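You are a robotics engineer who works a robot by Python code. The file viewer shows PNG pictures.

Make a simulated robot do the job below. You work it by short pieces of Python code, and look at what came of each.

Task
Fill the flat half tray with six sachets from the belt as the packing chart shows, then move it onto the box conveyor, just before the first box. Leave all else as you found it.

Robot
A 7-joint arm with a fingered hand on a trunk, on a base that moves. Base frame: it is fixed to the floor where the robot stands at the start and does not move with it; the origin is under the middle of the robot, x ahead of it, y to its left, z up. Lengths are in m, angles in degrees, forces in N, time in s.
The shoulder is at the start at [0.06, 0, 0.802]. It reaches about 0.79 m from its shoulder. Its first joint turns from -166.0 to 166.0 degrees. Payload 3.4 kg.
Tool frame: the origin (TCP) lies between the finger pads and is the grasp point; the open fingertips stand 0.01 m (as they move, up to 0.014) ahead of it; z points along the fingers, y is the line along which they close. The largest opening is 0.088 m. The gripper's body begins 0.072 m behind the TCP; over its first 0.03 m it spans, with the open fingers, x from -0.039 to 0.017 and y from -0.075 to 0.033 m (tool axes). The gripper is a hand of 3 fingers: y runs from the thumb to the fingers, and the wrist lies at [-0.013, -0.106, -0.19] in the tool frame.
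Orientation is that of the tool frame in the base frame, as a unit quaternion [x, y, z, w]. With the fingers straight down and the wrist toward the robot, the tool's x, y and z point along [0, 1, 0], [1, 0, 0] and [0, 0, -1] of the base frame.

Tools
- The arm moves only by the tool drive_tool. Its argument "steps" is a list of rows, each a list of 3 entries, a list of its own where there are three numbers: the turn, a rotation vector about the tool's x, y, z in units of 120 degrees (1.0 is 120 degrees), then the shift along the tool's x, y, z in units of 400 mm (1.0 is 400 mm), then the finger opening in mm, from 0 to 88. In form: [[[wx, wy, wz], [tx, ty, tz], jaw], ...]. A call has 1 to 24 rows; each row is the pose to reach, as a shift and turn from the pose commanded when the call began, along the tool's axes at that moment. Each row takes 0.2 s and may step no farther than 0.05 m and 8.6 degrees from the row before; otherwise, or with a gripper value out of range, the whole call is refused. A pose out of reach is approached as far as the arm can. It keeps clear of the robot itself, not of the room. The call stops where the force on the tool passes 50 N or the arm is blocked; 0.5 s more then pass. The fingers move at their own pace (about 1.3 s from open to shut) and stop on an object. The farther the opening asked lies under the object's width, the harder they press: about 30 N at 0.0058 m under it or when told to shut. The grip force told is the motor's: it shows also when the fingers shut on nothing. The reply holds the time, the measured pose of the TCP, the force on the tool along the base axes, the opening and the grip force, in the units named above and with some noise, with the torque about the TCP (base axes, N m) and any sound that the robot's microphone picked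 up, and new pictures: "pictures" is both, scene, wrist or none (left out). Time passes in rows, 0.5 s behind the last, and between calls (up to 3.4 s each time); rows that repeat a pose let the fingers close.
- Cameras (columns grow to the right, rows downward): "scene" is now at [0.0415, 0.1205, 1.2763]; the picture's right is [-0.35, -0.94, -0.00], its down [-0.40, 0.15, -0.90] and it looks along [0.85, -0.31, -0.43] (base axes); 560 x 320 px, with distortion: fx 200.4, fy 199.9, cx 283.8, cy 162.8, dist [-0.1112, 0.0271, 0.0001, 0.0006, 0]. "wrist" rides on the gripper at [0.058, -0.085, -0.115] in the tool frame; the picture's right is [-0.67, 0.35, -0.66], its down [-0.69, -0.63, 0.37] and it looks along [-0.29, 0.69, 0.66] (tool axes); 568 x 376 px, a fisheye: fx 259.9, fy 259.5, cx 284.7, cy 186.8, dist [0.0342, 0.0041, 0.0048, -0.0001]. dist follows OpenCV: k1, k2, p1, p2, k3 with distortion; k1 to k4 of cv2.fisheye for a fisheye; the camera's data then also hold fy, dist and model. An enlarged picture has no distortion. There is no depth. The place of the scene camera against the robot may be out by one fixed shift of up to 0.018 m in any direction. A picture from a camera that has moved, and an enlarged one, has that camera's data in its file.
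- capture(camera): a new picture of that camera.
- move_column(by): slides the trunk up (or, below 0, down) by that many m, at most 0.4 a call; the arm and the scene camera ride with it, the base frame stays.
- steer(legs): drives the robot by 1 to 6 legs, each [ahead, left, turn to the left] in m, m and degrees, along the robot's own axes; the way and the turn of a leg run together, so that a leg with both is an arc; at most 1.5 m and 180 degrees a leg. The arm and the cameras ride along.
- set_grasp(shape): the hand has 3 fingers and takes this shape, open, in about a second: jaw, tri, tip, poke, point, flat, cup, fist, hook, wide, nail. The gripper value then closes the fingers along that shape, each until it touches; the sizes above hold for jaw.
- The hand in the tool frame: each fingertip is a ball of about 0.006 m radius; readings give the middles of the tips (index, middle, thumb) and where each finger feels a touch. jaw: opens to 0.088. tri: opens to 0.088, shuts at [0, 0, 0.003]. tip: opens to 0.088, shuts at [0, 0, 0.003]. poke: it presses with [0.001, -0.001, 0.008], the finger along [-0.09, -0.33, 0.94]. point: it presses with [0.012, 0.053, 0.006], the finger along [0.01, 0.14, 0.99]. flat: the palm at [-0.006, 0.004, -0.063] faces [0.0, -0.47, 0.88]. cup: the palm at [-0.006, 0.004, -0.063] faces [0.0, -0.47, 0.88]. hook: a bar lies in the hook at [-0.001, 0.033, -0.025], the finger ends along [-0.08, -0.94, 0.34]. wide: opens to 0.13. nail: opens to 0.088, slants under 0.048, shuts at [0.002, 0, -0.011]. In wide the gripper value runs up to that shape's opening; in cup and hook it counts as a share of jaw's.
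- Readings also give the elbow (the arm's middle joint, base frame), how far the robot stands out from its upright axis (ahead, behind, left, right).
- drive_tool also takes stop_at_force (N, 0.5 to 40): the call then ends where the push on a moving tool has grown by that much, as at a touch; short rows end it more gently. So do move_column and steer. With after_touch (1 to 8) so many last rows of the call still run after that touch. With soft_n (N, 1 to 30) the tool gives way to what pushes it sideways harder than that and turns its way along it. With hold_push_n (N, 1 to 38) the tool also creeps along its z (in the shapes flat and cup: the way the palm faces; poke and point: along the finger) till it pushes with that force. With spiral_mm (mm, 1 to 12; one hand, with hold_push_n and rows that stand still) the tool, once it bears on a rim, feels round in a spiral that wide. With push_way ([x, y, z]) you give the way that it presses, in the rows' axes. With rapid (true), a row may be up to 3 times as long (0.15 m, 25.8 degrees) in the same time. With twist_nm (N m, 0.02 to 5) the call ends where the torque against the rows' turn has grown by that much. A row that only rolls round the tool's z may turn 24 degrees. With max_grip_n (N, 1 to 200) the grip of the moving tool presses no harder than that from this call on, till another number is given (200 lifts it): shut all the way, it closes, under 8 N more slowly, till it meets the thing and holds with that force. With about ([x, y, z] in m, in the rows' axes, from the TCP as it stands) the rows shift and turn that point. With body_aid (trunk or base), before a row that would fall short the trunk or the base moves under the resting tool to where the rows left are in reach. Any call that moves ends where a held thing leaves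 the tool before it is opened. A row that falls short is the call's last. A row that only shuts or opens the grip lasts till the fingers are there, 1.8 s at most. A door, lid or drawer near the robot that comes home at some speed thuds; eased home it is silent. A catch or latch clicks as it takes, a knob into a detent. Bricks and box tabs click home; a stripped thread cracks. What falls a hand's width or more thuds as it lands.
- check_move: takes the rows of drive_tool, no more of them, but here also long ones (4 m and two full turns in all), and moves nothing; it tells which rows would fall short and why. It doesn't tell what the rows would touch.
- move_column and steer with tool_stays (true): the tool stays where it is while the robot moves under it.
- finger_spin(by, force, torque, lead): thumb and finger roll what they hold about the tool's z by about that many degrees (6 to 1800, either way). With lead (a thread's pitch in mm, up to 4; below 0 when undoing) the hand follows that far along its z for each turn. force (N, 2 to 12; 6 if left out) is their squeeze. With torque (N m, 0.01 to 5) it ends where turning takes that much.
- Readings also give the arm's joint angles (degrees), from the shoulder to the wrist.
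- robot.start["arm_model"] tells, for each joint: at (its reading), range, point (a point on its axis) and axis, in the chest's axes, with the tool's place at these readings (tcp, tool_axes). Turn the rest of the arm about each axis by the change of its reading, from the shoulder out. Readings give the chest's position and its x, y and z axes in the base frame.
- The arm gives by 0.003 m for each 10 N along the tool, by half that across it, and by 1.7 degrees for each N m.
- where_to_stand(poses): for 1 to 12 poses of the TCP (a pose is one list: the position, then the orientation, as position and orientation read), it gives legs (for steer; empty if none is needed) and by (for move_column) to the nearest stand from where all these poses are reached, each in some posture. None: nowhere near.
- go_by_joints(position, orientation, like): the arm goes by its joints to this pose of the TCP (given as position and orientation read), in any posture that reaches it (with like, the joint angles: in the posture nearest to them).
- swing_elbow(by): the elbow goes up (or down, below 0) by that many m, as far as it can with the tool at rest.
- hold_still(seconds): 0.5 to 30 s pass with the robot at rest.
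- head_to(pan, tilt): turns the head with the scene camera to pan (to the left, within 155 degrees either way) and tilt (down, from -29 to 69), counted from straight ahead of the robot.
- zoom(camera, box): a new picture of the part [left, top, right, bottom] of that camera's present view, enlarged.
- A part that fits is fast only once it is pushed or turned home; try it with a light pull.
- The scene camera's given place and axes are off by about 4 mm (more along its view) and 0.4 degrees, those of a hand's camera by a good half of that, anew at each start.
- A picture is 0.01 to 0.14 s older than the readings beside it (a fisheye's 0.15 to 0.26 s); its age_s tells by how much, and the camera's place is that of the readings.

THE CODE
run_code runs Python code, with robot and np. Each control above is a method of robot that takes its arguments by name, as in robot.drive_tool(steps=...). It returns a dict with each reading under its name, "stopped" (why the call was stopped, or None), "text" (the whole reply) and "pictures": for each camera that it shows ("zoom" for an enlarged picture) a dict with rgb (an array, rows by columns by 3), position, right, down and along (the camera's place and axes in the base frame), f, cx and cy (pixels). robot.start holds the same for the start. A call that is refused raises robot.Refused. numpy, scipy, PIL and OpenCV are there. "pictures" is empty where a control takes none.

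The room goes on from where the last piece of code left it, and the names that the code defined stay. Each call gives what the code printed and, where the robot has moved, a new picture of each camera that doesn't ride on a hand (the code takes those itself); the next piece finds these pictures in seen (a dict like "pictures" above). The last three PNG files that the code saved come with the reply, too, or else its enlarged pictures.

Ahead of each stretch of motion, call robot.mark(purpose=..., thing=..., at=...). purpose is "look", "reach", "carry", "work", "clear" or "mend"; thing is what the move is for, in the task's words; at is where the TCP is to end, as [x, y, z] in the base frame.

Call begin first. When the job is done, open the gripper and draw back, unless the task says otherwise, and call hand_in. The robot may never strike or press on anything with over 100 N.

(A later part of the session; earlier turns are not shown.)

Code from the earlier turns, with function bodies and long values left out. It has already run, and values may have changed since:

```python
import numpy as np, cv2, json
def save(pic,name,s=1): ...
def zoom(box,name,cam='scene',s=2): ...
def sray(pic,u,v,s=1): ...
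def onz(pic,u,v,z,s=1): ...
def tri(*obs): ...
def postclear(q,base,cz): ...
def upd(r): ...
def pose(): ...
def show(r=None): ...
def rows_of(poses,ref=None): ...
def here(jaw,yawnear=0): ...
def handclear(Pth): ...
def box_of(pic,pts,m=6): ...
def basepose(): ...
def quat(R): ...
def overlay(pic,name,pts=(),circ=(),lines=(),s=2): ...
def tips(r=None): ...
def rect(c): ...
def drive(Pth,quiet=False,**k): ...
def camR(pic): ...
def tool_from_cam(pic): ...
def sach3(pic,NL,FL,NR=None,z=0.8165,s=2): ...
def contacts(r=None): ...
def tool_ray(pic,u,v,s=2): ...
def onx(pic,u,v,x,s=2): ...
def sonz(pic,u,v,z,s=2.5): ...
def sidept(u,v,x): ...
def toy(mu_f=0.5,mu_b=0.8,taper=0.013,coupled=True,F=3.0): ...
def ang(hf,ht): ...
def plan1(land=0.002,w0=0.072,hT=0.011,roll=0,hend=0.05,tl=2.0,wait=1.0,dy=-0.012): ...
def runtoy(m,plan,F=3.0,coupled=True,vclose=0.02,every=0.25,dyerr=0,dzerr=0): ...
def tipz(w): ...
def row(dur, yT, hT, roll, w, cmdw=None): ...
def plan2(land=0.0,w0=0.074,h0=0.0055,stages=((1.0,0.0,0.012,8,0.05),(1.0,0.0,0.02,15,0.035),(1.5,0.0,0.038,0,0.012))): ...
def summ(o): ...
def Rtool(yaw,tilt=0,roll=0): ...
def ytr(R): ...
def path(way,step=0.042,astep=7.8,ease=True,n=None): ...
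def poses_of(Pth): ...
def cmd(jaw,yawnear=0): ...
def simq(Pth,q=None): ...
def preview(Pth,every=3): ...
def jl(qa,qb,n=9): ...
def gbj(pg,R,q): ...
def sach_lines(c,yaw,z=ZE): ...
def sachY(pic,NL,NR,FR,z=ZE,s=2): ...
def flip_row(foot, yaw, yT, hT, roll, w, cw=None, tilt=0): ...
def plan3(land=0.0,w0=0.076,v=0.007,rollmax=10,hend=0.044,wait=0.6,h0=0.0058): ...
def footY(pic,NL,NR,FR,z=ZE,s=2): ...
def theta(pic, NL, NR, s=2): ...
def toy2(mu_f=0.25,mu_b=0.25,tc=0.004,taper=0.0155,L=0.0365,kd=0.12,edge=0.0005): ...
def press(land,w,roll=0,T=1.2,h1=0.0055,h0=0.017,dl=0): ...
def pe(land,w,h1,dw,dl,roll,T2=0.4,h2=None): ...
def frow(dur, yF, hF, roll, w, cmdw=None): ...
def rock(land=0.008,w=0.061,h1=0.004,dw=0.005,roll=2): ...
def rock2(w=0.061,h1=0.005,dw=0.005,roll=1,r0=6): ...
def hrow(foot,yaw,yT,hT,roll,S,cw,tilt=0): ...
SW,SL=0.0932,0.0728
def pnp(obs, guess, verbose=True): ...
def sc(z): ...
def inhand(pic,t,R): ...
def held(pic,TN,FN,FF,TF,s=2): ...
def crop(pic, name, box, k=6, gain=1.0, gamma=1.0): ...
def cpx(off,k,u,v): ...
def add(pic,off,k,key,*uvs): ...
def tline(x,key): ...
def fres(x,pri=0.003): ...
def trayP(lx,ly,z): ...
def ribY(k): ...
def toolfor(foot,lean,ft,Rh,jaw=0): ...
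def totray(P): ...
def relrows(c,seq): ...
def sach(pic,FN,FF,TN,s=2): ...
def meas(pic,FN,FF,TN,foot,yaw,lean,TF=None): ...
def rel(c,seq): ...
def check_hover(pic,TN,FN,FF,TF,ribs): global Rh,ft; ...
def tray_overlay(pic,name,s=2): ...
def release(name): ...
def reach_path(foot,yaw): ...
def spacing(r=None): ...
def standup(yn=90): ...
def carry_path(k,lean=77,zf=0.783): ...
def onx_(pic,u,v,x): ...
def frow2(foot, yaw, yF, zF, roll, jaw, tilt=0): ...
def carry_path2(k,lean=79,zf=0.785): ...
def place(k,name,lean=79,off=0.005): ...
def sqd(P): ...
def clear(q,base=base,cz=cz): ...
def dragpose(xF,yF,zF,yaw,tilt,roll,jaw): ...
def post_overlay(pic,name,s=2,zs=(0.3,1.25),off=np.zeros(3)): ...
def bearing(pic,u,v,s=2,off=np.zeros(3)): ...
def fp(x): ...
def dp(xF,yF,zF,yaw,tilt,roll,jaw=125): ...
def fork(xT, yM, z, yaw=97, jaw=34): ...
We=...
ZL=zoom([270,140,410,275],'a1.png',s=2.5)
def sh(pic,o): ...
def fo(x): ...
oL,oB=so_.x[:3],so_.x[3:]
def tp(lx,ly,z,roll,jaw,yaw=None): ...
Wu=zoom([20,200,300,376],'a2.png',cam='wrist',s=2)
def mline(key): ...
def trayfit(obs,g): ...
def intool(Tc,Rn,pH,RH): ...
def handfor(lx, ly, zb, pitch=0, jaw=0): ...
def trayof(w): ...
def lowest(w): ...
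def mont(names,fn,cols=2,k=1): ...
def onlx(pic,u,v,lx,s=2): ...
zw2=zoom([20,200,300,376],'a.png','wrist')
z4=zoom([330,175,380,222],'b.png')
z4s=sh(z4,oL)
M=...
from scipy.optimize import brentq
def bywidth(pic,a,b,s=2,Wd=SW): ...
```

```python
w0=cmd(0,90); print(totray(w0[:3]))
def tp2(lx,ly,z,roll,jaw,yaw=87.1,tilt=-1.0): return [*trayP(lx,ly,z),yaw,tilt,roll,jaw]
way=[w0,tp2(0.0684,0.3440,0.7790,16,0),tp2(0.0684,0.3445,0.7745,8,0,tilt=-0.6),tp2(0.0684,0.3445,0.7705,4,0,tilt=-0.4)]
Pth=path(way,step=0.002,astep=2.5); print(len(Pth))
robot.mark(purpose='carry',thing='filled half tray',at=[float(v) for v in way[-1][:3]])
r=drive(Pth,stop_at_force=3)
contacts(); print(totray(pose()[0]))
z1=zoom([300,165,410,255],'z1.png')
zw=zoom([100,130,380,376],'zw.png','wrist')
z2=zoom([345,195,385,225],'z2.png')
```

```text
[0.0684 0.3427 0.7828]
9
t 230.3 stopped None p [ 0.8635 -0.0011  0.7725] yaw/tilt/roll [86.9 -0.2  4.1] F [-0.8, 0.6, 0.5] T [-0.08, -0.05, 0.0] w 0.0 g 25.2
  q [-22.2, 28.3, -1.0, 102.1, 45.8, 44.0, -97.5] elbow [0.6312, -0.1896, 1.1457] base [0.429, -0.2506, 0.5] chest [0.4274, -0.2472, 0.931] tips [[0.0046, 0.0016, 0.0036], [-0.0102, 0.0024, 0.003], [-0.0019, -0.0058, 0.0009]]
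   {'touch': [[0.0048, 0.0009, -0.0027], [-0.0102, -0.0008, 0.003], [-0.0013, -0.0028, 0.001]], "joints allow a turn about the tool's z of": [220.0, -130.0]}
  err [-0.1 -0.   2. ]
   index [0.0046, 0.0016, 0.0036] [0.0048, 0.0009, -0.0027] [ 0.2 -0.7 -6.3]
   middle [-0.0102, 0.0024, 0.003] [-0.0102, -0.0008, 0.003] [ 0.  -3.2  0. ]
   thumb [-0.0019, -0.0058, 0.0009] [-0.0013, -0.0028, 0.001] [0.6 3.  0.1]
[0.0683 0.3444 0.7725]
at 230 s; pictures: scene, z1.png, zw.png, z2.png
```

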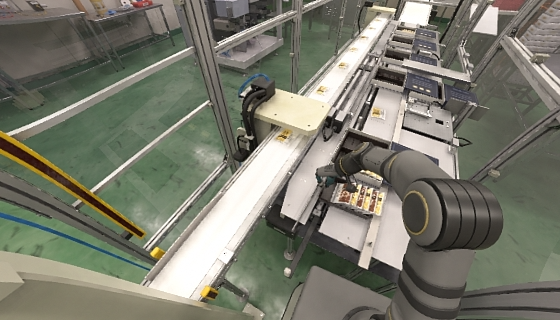

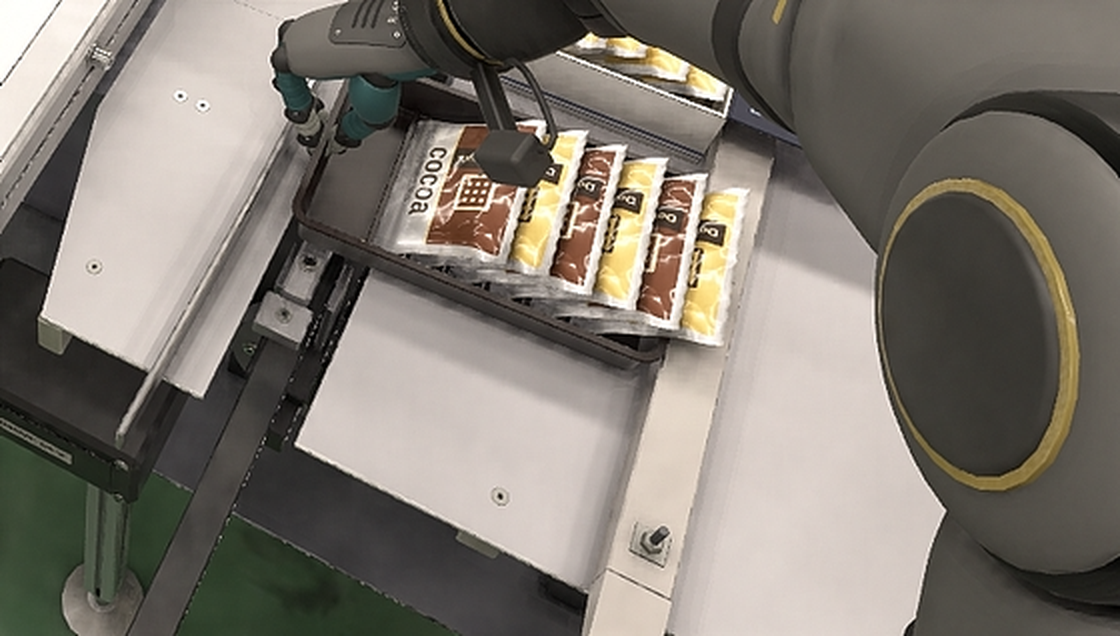

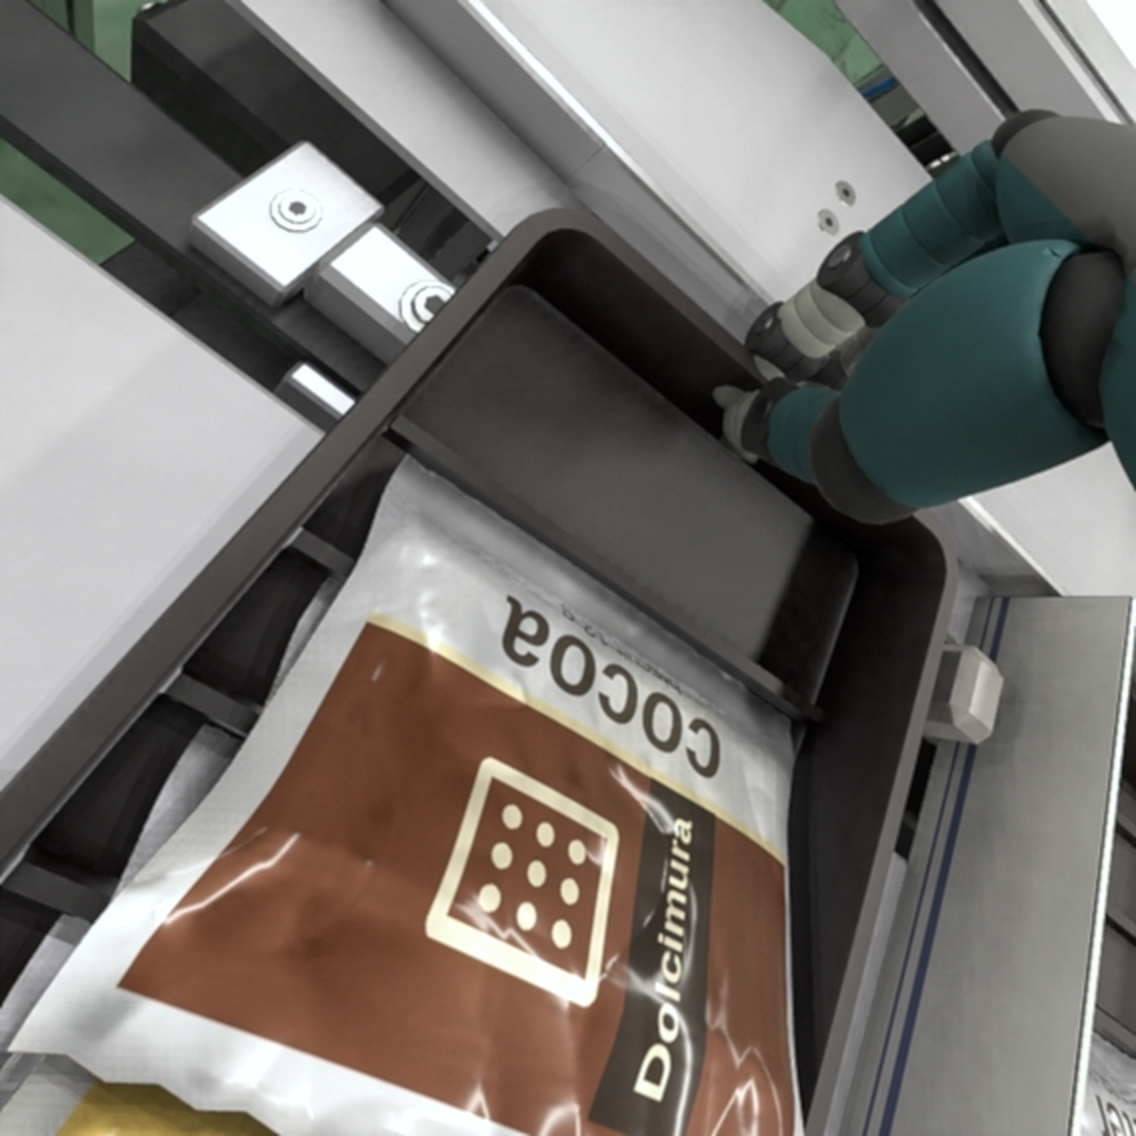

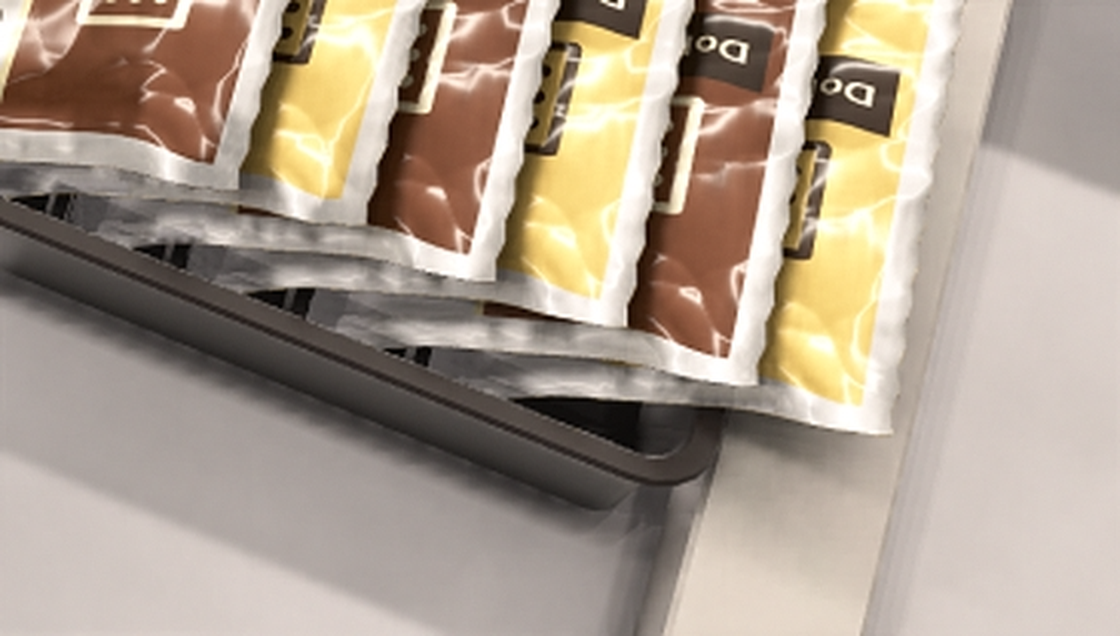

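```python
z5=zoom([322,172,388,220],'a.png')
zw2=zoom([20,200,300,376],'b.png','wrist')
crop(zw,'c.png',[130,80,500,450],3,1.5,0.7)
```

```text
at 230 s; pictures: a.png, b.png, c.png
```

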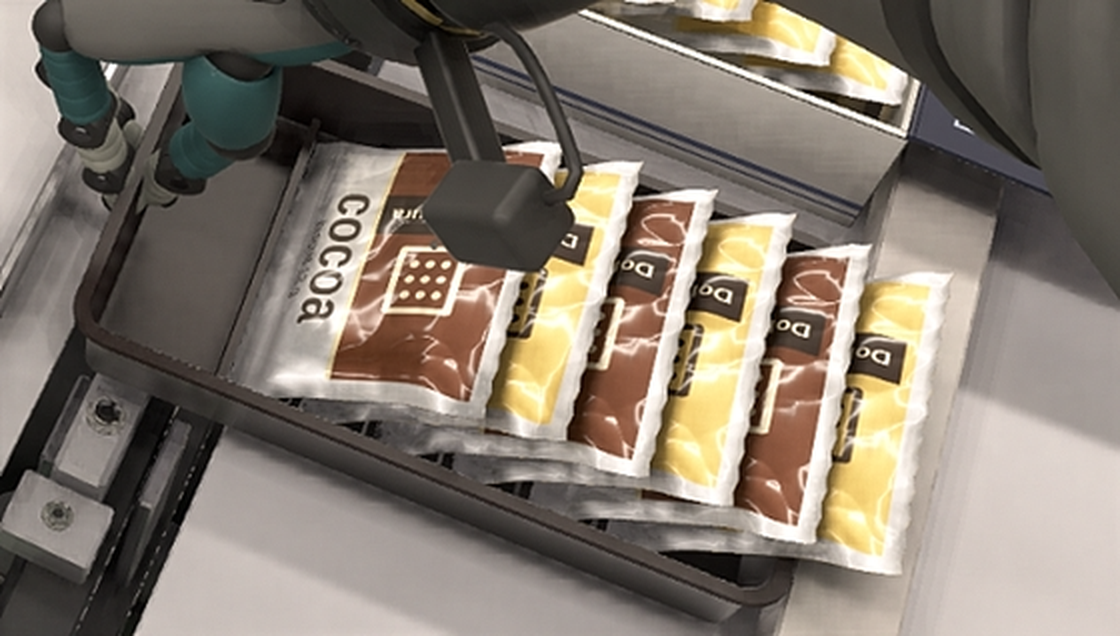

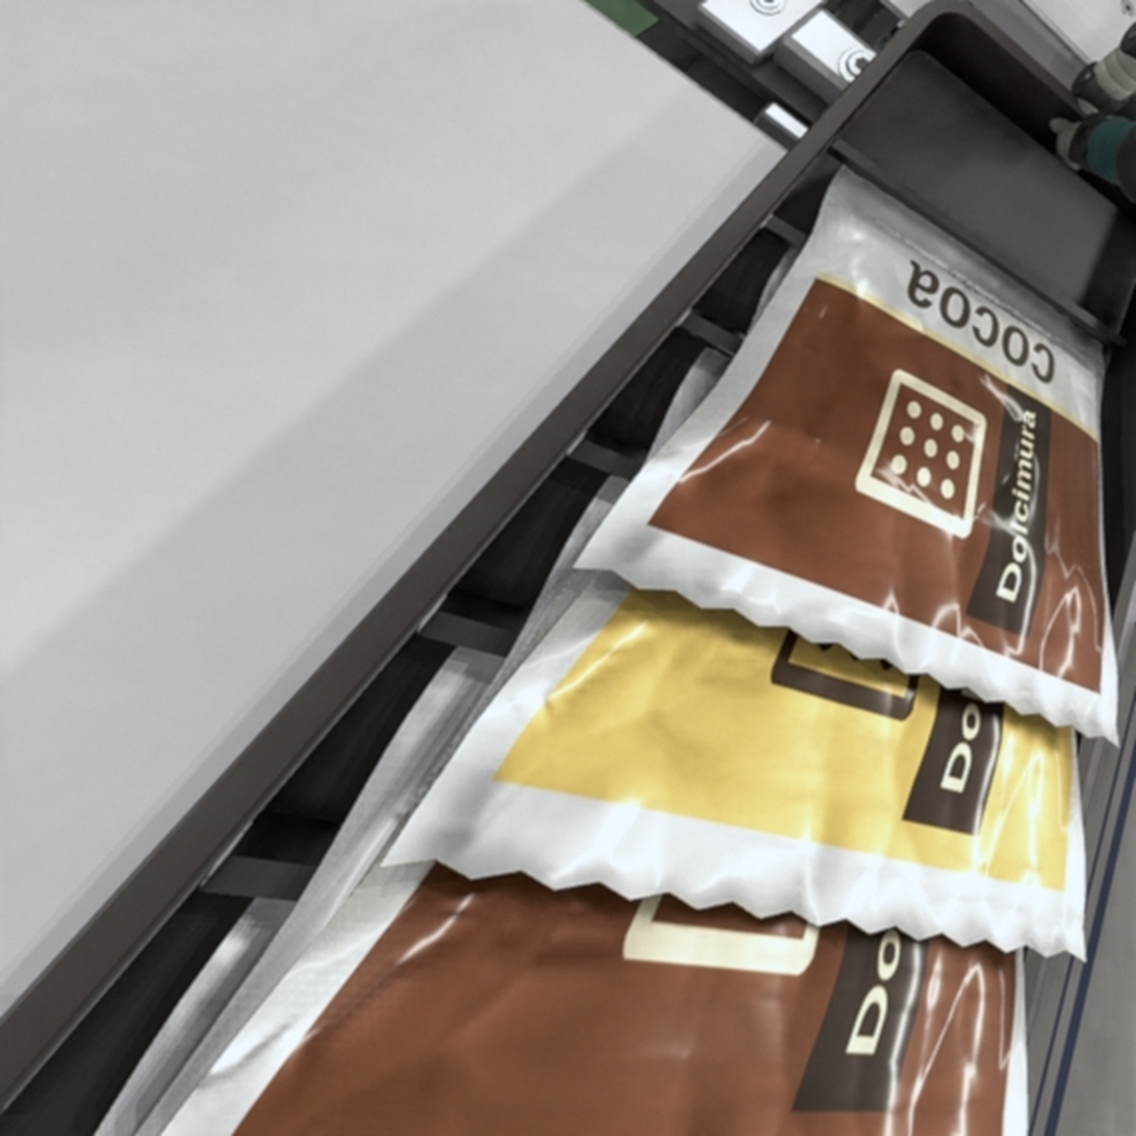

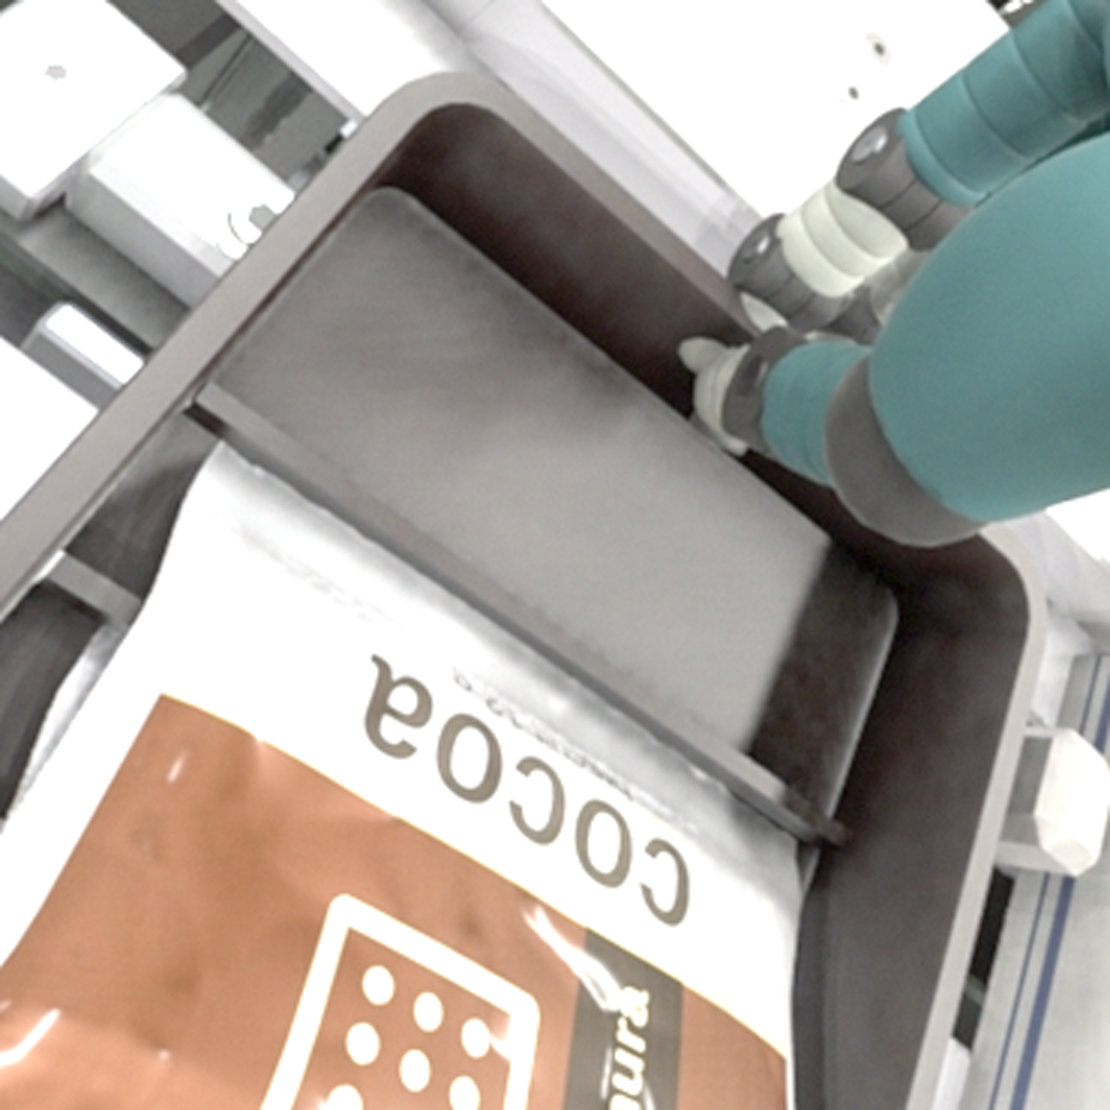

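```python
cc=lambda L:[(260+2*u/3,160+2*v/3) for u,v in L]   # crop px -> zw px at scale 2
Dw={'No':cc([(370,116),(200,302),(0,522)]),'Ni':cc([(400,146),(200,372),(0,618)]),'Lo':cc([(520,100),(720,272),(1005,527)]),'Li':cc([(505,122),(700,288),(985,540)]),
'Lf':cc([(420,205),(600,348),(830,535)]),'Fo':cc([(1040,650),(992,860),(925,1105)]),'Fi':cc([(1025,650),(972,860),(908,1105)]),'Ff':cc([(893,640),(835,810)]),'Nf':cc([(340,213),(225,365)]),'r6':cc([(212,395),(780,792)])}
Dw2={'No':[(0,1022),(400,578),(780,160)],'Ni':[(10,1100),(400,640),(760,222)],'r5':[(785,228)],'r4':[(710,330)],'r3':[(600,458)],'r2':[(465,632)],'r1':[(255,877)]}
print('wrist only'); Tc2,TR2=trayfit([(zw,2,1,Dw),(zw2,2,1,Dw2)],trayP(0.067,0.253,0.757))
print('6 foot',totray(onz(zw2,840,168,0.757,2)).round(4)); print('6 top',bywidth(zw2,(573,568),(1118,745))); print('5 top',bywidth(zw2,(381,866),(1086,961)))
z5s=sh(z5,oL)
for k,(a,b) in {6:((484,417),(560,141)),5:((565,441),(643,162)),4:((646,476),(718,190)),3:((730,506),(797,212)),2:((815,543),(871,245)),1:((900,574),(953,273))}.items(): print(k,bywidth(z5s,a,b))
for uv in ((130,352),(450,490),(740,605)): print('near rim',totray(onz(z5s,*uv,0.777,2)).round(4))
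for uv in ((120,385),(240,432),(450,520),(690,618)): print('near bottom',totray(onz(z5s,*uv,0.753,2)).round(4))
```

```text
wrist only
centre [0.0727 0.2565 0.7553] yaw -0.5, left end up 0.6, far side down -0.6 rms 0.54
  bottom corners [array([0.017, 0.341, 0.753]), array([0.121, 0.346, 0.754]), array([0.025, 0.167, 0.751]), array([0.128, 0.172, 0.752])]
6 foot [0.0243 0.3014 0.757 ]
6 top (array([0.0276, 0.2419, 0.7918]), array([0.1207, 0.2461, 0.7918]))
5 top (array([0.0308, 0.2225, 0.7926]), array([0.1239, 0.2263, 0.7926]))
6 (array([0.0293, 0.237 , 0.7911]), array([0.1223, 0.243 , 0.7911]))
5 (array([0.0295, 0.2176, 0.7956]), array([0.1226, 0.2216, 0.7956]))
4 (array([0.0275, 0.1978, 0.7989]), array([0.1206, 0.202 , 0.7989]))
3 (array([0.0244, 0.179 , 0.8064]), array([0.1175, 0.1831, 0.8064]))
2 (array([0.0288, 0.1575, 0.7997]), array([0.1219, 0.1626, 0.7997]))
1 (array([0.0312, 0.1376, 0.7986]), array([0.1243, 0.1418, 0.7986]))
near rim [0.0122 0.3241 0.777 ]
near rim [0.014  0.2377 0.777 ]
near rim [0.0181 0.1655 0.777 ]
near bottom [0.0158 0.3246 0.753 ]
near bottom [0.018  0.2908 0.753 ]
near bottom [0.0202 0.2335 0.753 ]
near bottom [0.0231 0.1713 0.753 ]
at 230 s; pictures: none, as the robot has not moved
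```

```python
w0=cmd(0,90); L0=totray(w0[:3]); print(L0)
def tq(dly,dz,jaw,roll=4,dlx=0): return [*trayP(L0[0]+dlx,L0[1]+dly,L0[2]+dz),w0[3],w0[4],roll,jaw]
Pth=np.array([tq(0,0,13),tq(-0.0005,0.002,17),tq(0,0.006,20),tq(0.001,0.014,24),tq(0.002,0.030,30),tq(0.002,0.052,36,dlx=-0.004),tq(0.002,0.070,40,dlx=-0.010)])
robot.mark(purpose='clear',thing='filled half tray',at=[float(v) for v in Pth[-1][:3]])
r=drive(Pth,max_grip_n=200)
z5=zoom([322,172,388,220],'a.png')
w=robot.capture(camera='wrist')['pictures']['wrist']; save(w,'w.png',2)
zw2=zoom([20,150,320,376],'b.png','wrist')
```

```text
[0.0684 0.3445 0.7705]
t 233.1 stopped None p [0.8541 0.0006 0.8418] yaw/tilt/roll [86.8 -0.2  4. ] F [-0.3, 0.0, -0.3] T [-0.05, -0.03, -0.02] w 0.0389 g 0.1
  q [-24.0, 19.5, -2.3, 100.6, 39.9, 51.5, -87.9] elbow [0.5956, -0.2015, 1.1633] base [0.429, -0.2506, 0.5] chest [0.4274, -0.2472, 0.931] tips [[0.0046, 0.0259, 0.0021], [-0.0096, 0.0264, 0.0026], [-0.0008, -0.0256, 0.0031]]
   {"joints allow a turn about the tool's z of": [40.0, -90.0]}
  err [ 0.4 -0.9  1.3]
at 233 s; pictures: scene, a.png, w.png, b.png
```

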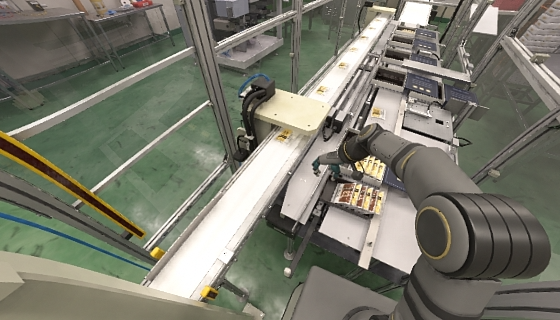

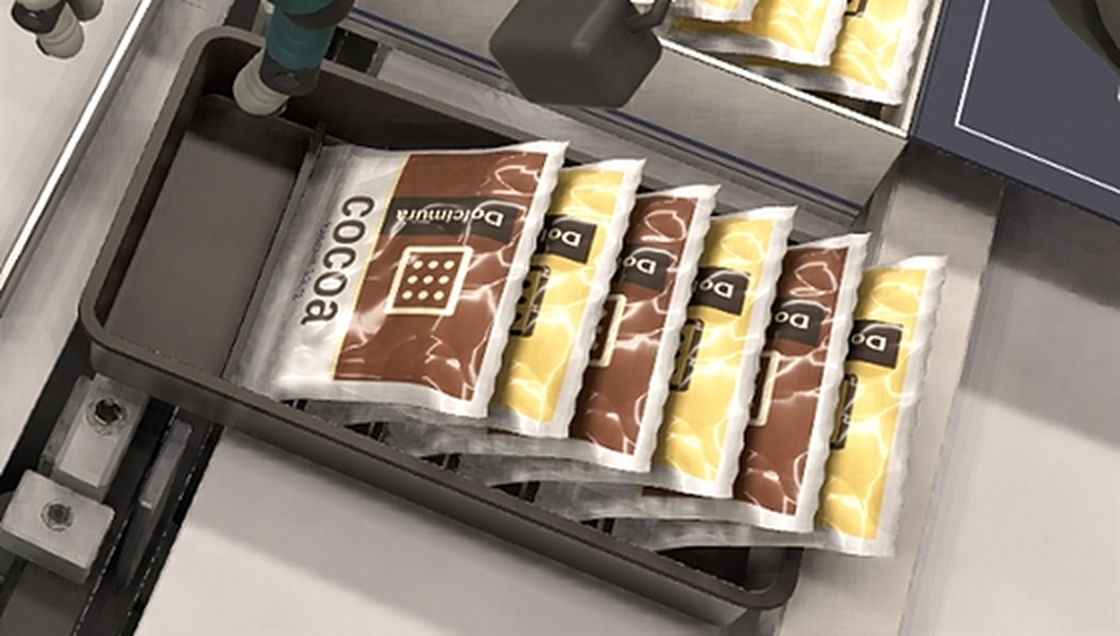

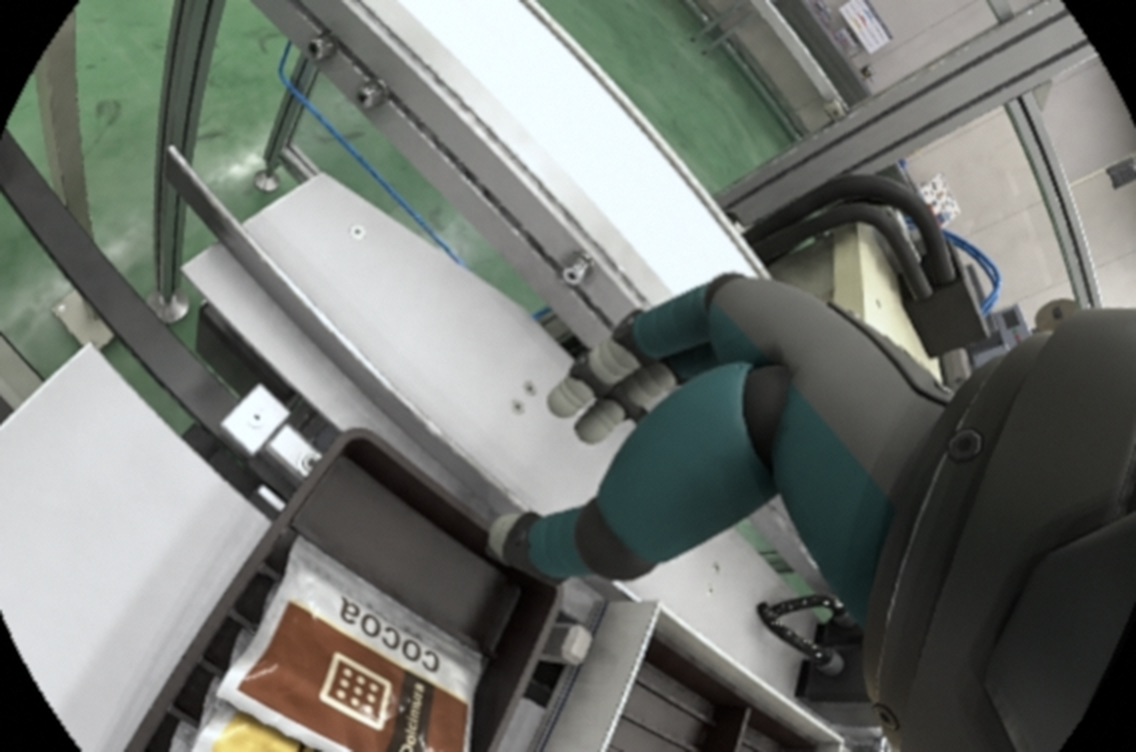

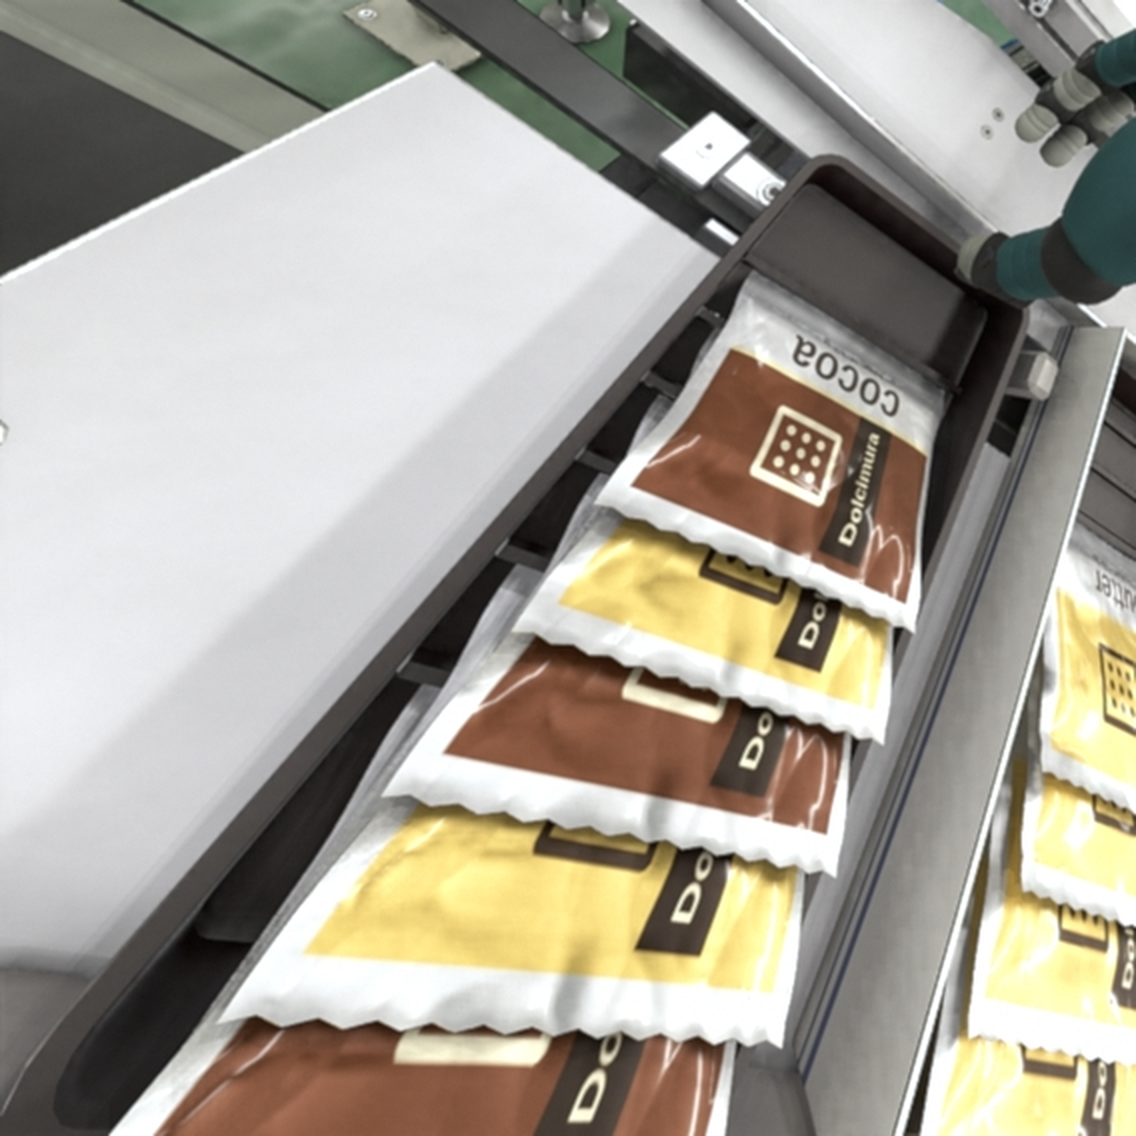

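```python
for k,(a,b) in {6:((595,503),(915,632)),5:((514,632),(884,741)),4:((383,796),(836,876)),3:((218,1021),(783,1046))}.items():
    A,B=bywidth(zw2,a,b); m=(A+B)/2; foot=0.2555-0.0503+0.0202*(k-1)-0.002
    print(k,A,B,'lean %.1f'%np.degrees(np.arctan2(m[2]-0.757,foot-m[1])),'len %.4f'%np.hypot(m[2]-0.757,foot-m[1]))
z5s=sh(z5,oL)
def oncyl(pic,uv,lyf,zf=0.757,Lr=0.0715):
    o,d=sray(pic,*uv,2); a=totray(o); b=totray(o+d)-a
    t=brentq(lambda t: np.hypot((a+b*t)[1]-lyf,(a+b*t)[2]-zf)-Lr,0.55,(zf+0.005-a[2])/b[2]); return a+b*t
for k,(a,b) in {6:((486,417),(569,141)),5:((569,437),(645,159)),4:((648,471),(720,185)),3:((729,498),(795,206)),2:((812,531),(868,233)),1:((893,556),(948,255))}.items():
    print(k,bywidth(z5s,a,b),totray(onz(z5s,*a,0.797,2)).round(4),totray(onz(z5s,*b,0.797,2)).round(4))
for uv in ((130,352),(450,490),(740,605)): print('near rim',totray(onz(z5s,*uv,0.777,2)).round(4))
for uv in ((85,295),(180,65),(800,560)): print('end rim',totray(onz(z5s,*uv,0.777,2)).round(4))
for uv in ((380,80),(520,135)): print('far rim',totray(onz(z5s,*uv,0.777,2)).round(4))
zq=zoom([350,192,390,222],'a.png')
zb_=zoom([325,140,405,195],'b.png')
save(ZL,'c.png',2)
```

```text
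6 [0.0276 0.2401 0.7962] [0.1207 0.2444 0.7962] lean 32.3 len 0.0733
5 [0.0315 0.2201 0.7963] [0.1246 0.2247 0.7963] lean 32.5 len 0.0731
4 [0.0311 0.2007 0.7987] [0.1242 0.2051 0.7987] lean 34.4 len 0.0738
3 [0.0323 0.1821 0.8013] [0.1254 0.1863 0.8013] lean 36.7 len 0.0741
6 (array([0.0261, 0.2369, 0.7963]), array([0.1192, 0.2411, 0.7963])) [0.0256 0.237  0.797 ] [0.1186 0.2412 0.797 ]
5 (array([0.0324, 0.2167, 0.7936]), array([0.1255, 0.2211, 0.7936])) [0.0301 0.2171 0.797 ] [0.1227 0.2215 0.797 ]
4 (array([0.028 , 0.1979, 0.8005]), array([0.1211, 0.2021, 0.8005])) [0.0303 0.1974 0.797 ] [0.124  0.2016 0.797 ]
3 (array([0.0278, 0.1793, 0.8042]), array([0.1209, 0.1836, 0.8042])) [0.0326 0.178  0.797 ] [0.1268 0.1824 0.797 ]
2 (array([0.0293, 0.1595, 0.8033]), array([0.1223, 0.1647, 0.8033])) [0.0334 0.1582 0.797 ] [0.1275 0.1635 0.797 ]
1 (array([0.0307, 0.1415, 0.8052]), array([0.1238, 0.1455, 0.8052])) [0.0362 0.1395 0.797 ] [0.1306 0.1436 0.797 ]
near rim [0.0122 0.324  0.777 ]
near rim [0.0139 0.2376 0.777 ]
near rim [0.018  0.1654 0.777 ]
end rim [0.0227 0.3411 0.777 ]
end rim [0.1072 0.3458 0.777 ]
end rim [0.0373 0.155  0.777 ]
far rim [0.1297 0.2934 0.777 ]
far rim [0.1302 0.2526 0.777 ]
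at 233 s; pictures: a.png, b.png, c.png
```

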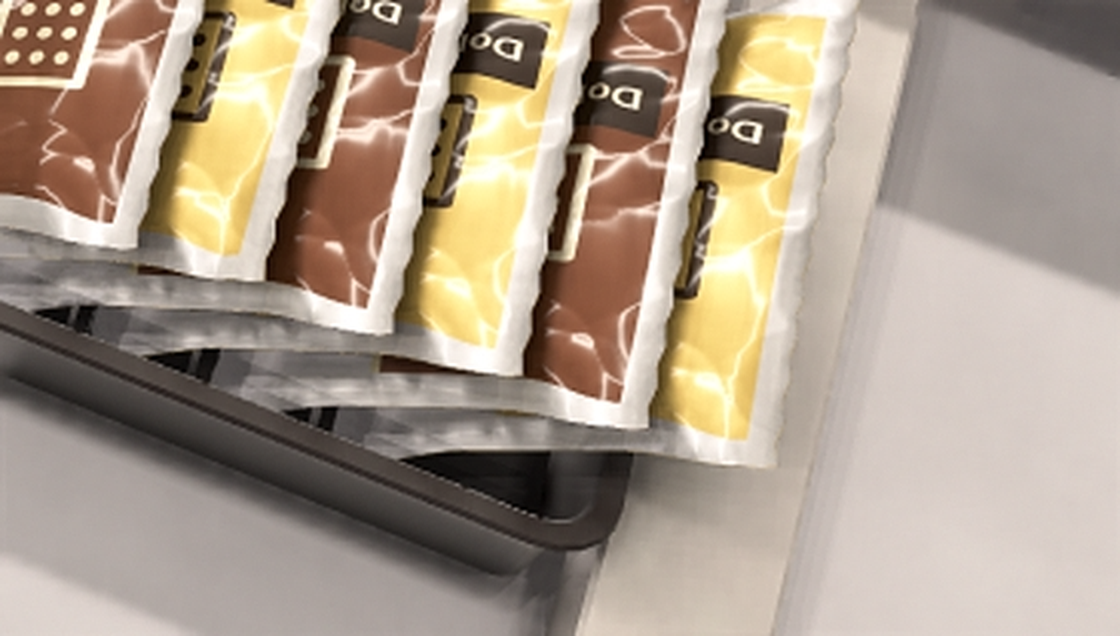

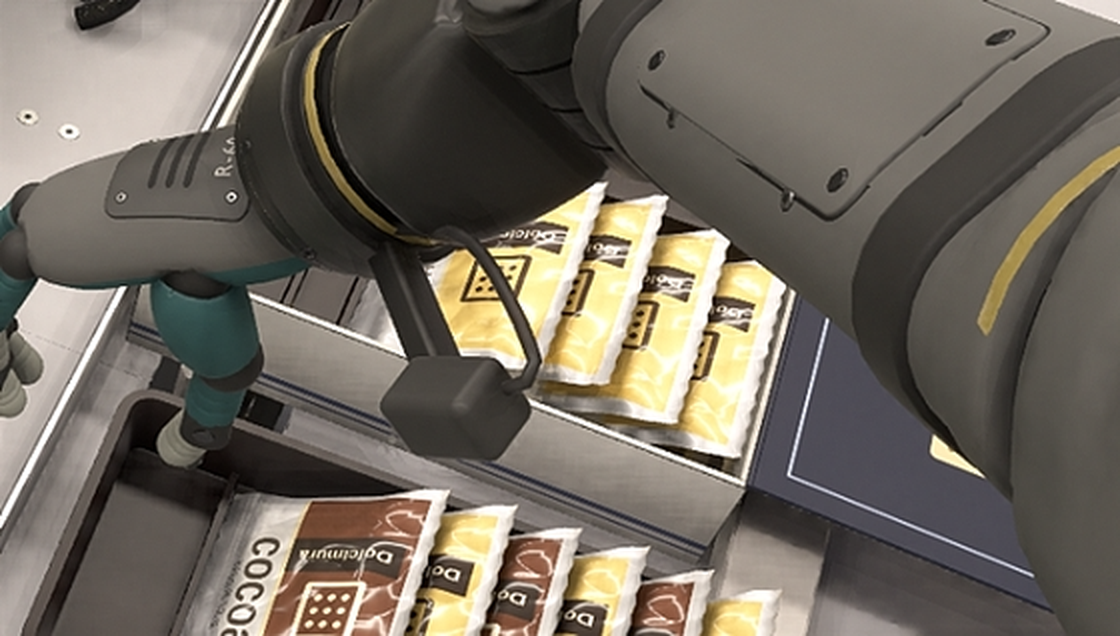

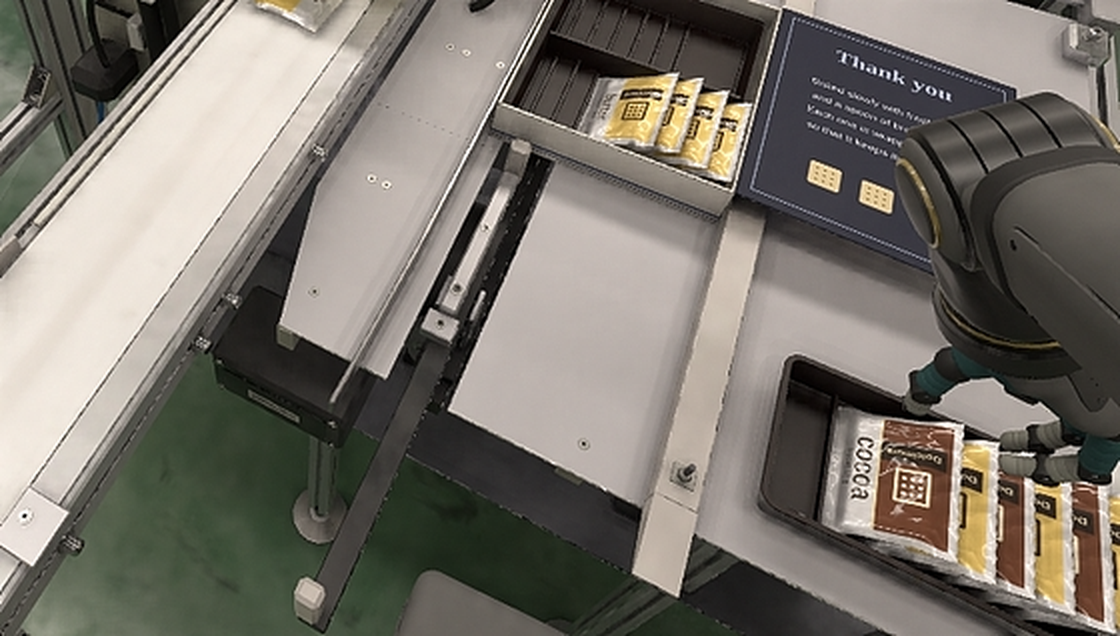

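```python
w0=cmd(40,90)
way=[w0,[0.842,0.0,0.885,w0[3],0,4,50],[0.815,-0.003,0.935,w0[3],0,4,60]]
Pth=path(way,step=0.028); print(len(Pth)); preview(Pth,2)
robot.mark(purpose='clear',thing='filled half tray',at=[0.815,-0.003,0.935])
r=drive(Pth)
z6=zoom([322,172,388,220],'a.png')
z7=zoom([280,130,420,260],'b.png')
zw3=zoom([40,170,340,376],'c.png','wrist')
```

```text
5
    1 [ 0.851  0.001  0.854 87.1   -0.226  4.   ] [-24.  18.  -2. 101.  39.  53. -86.] [ 0.59 -0.2   1.17] [0.372 0.376 0.474 0.441]
    3 [ 0.834 -0.001  0.903 87.1    0.     4.   ] [-26.  11.  -3. 100.  36.  58. -80.] [ 0.56 -0.21  1.18] [0.371 0.372 0.459 0.427]
    5 [ 0.815 -0.003  0.935 87.1    0.     4.   ] [-26.   6.  -3. 101.  34.  62. -76.] [ 0.54 -0.22  1.19] [0.371 0.371 0.441 0.411]
every row is in reach
fingertips at the last pose, as now bent (base frame): [[0.811, 0.023, 0.93], [0.825, 0.022, 0.93], [0.815, -0.029, 0.934]]
t 234.6 stopped None p [ 0.8131 -0.0051  0.9345] yaw/tilt/roll [86.9 -0.2  4. ] F [-0.2, 0.6, -0.3] T [0.03, -0.01, -0.01] w 0.0594 g 0.1
  q [-25.7, 5.4, -2.1, 101.0, 33.7, 61.5, -76.3] elbow [0.5388, -0.2239, 1.186] base [0.429, -0.2506, 0.5] chest [0.4272, -0.2473, 0.931] tips [[0.0056, 0.0358, 0.0028], [-0.0091, 0.0364, 0.003], [0.0002, -0.0358, 0.0033]]
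   {"joints allow a turn about the tool's z of": [180.0, -80.0]}
  err [-1.9 -2.1 -0.5]
at 235 s; pictures: scene, a.png, b.png, c.png
```

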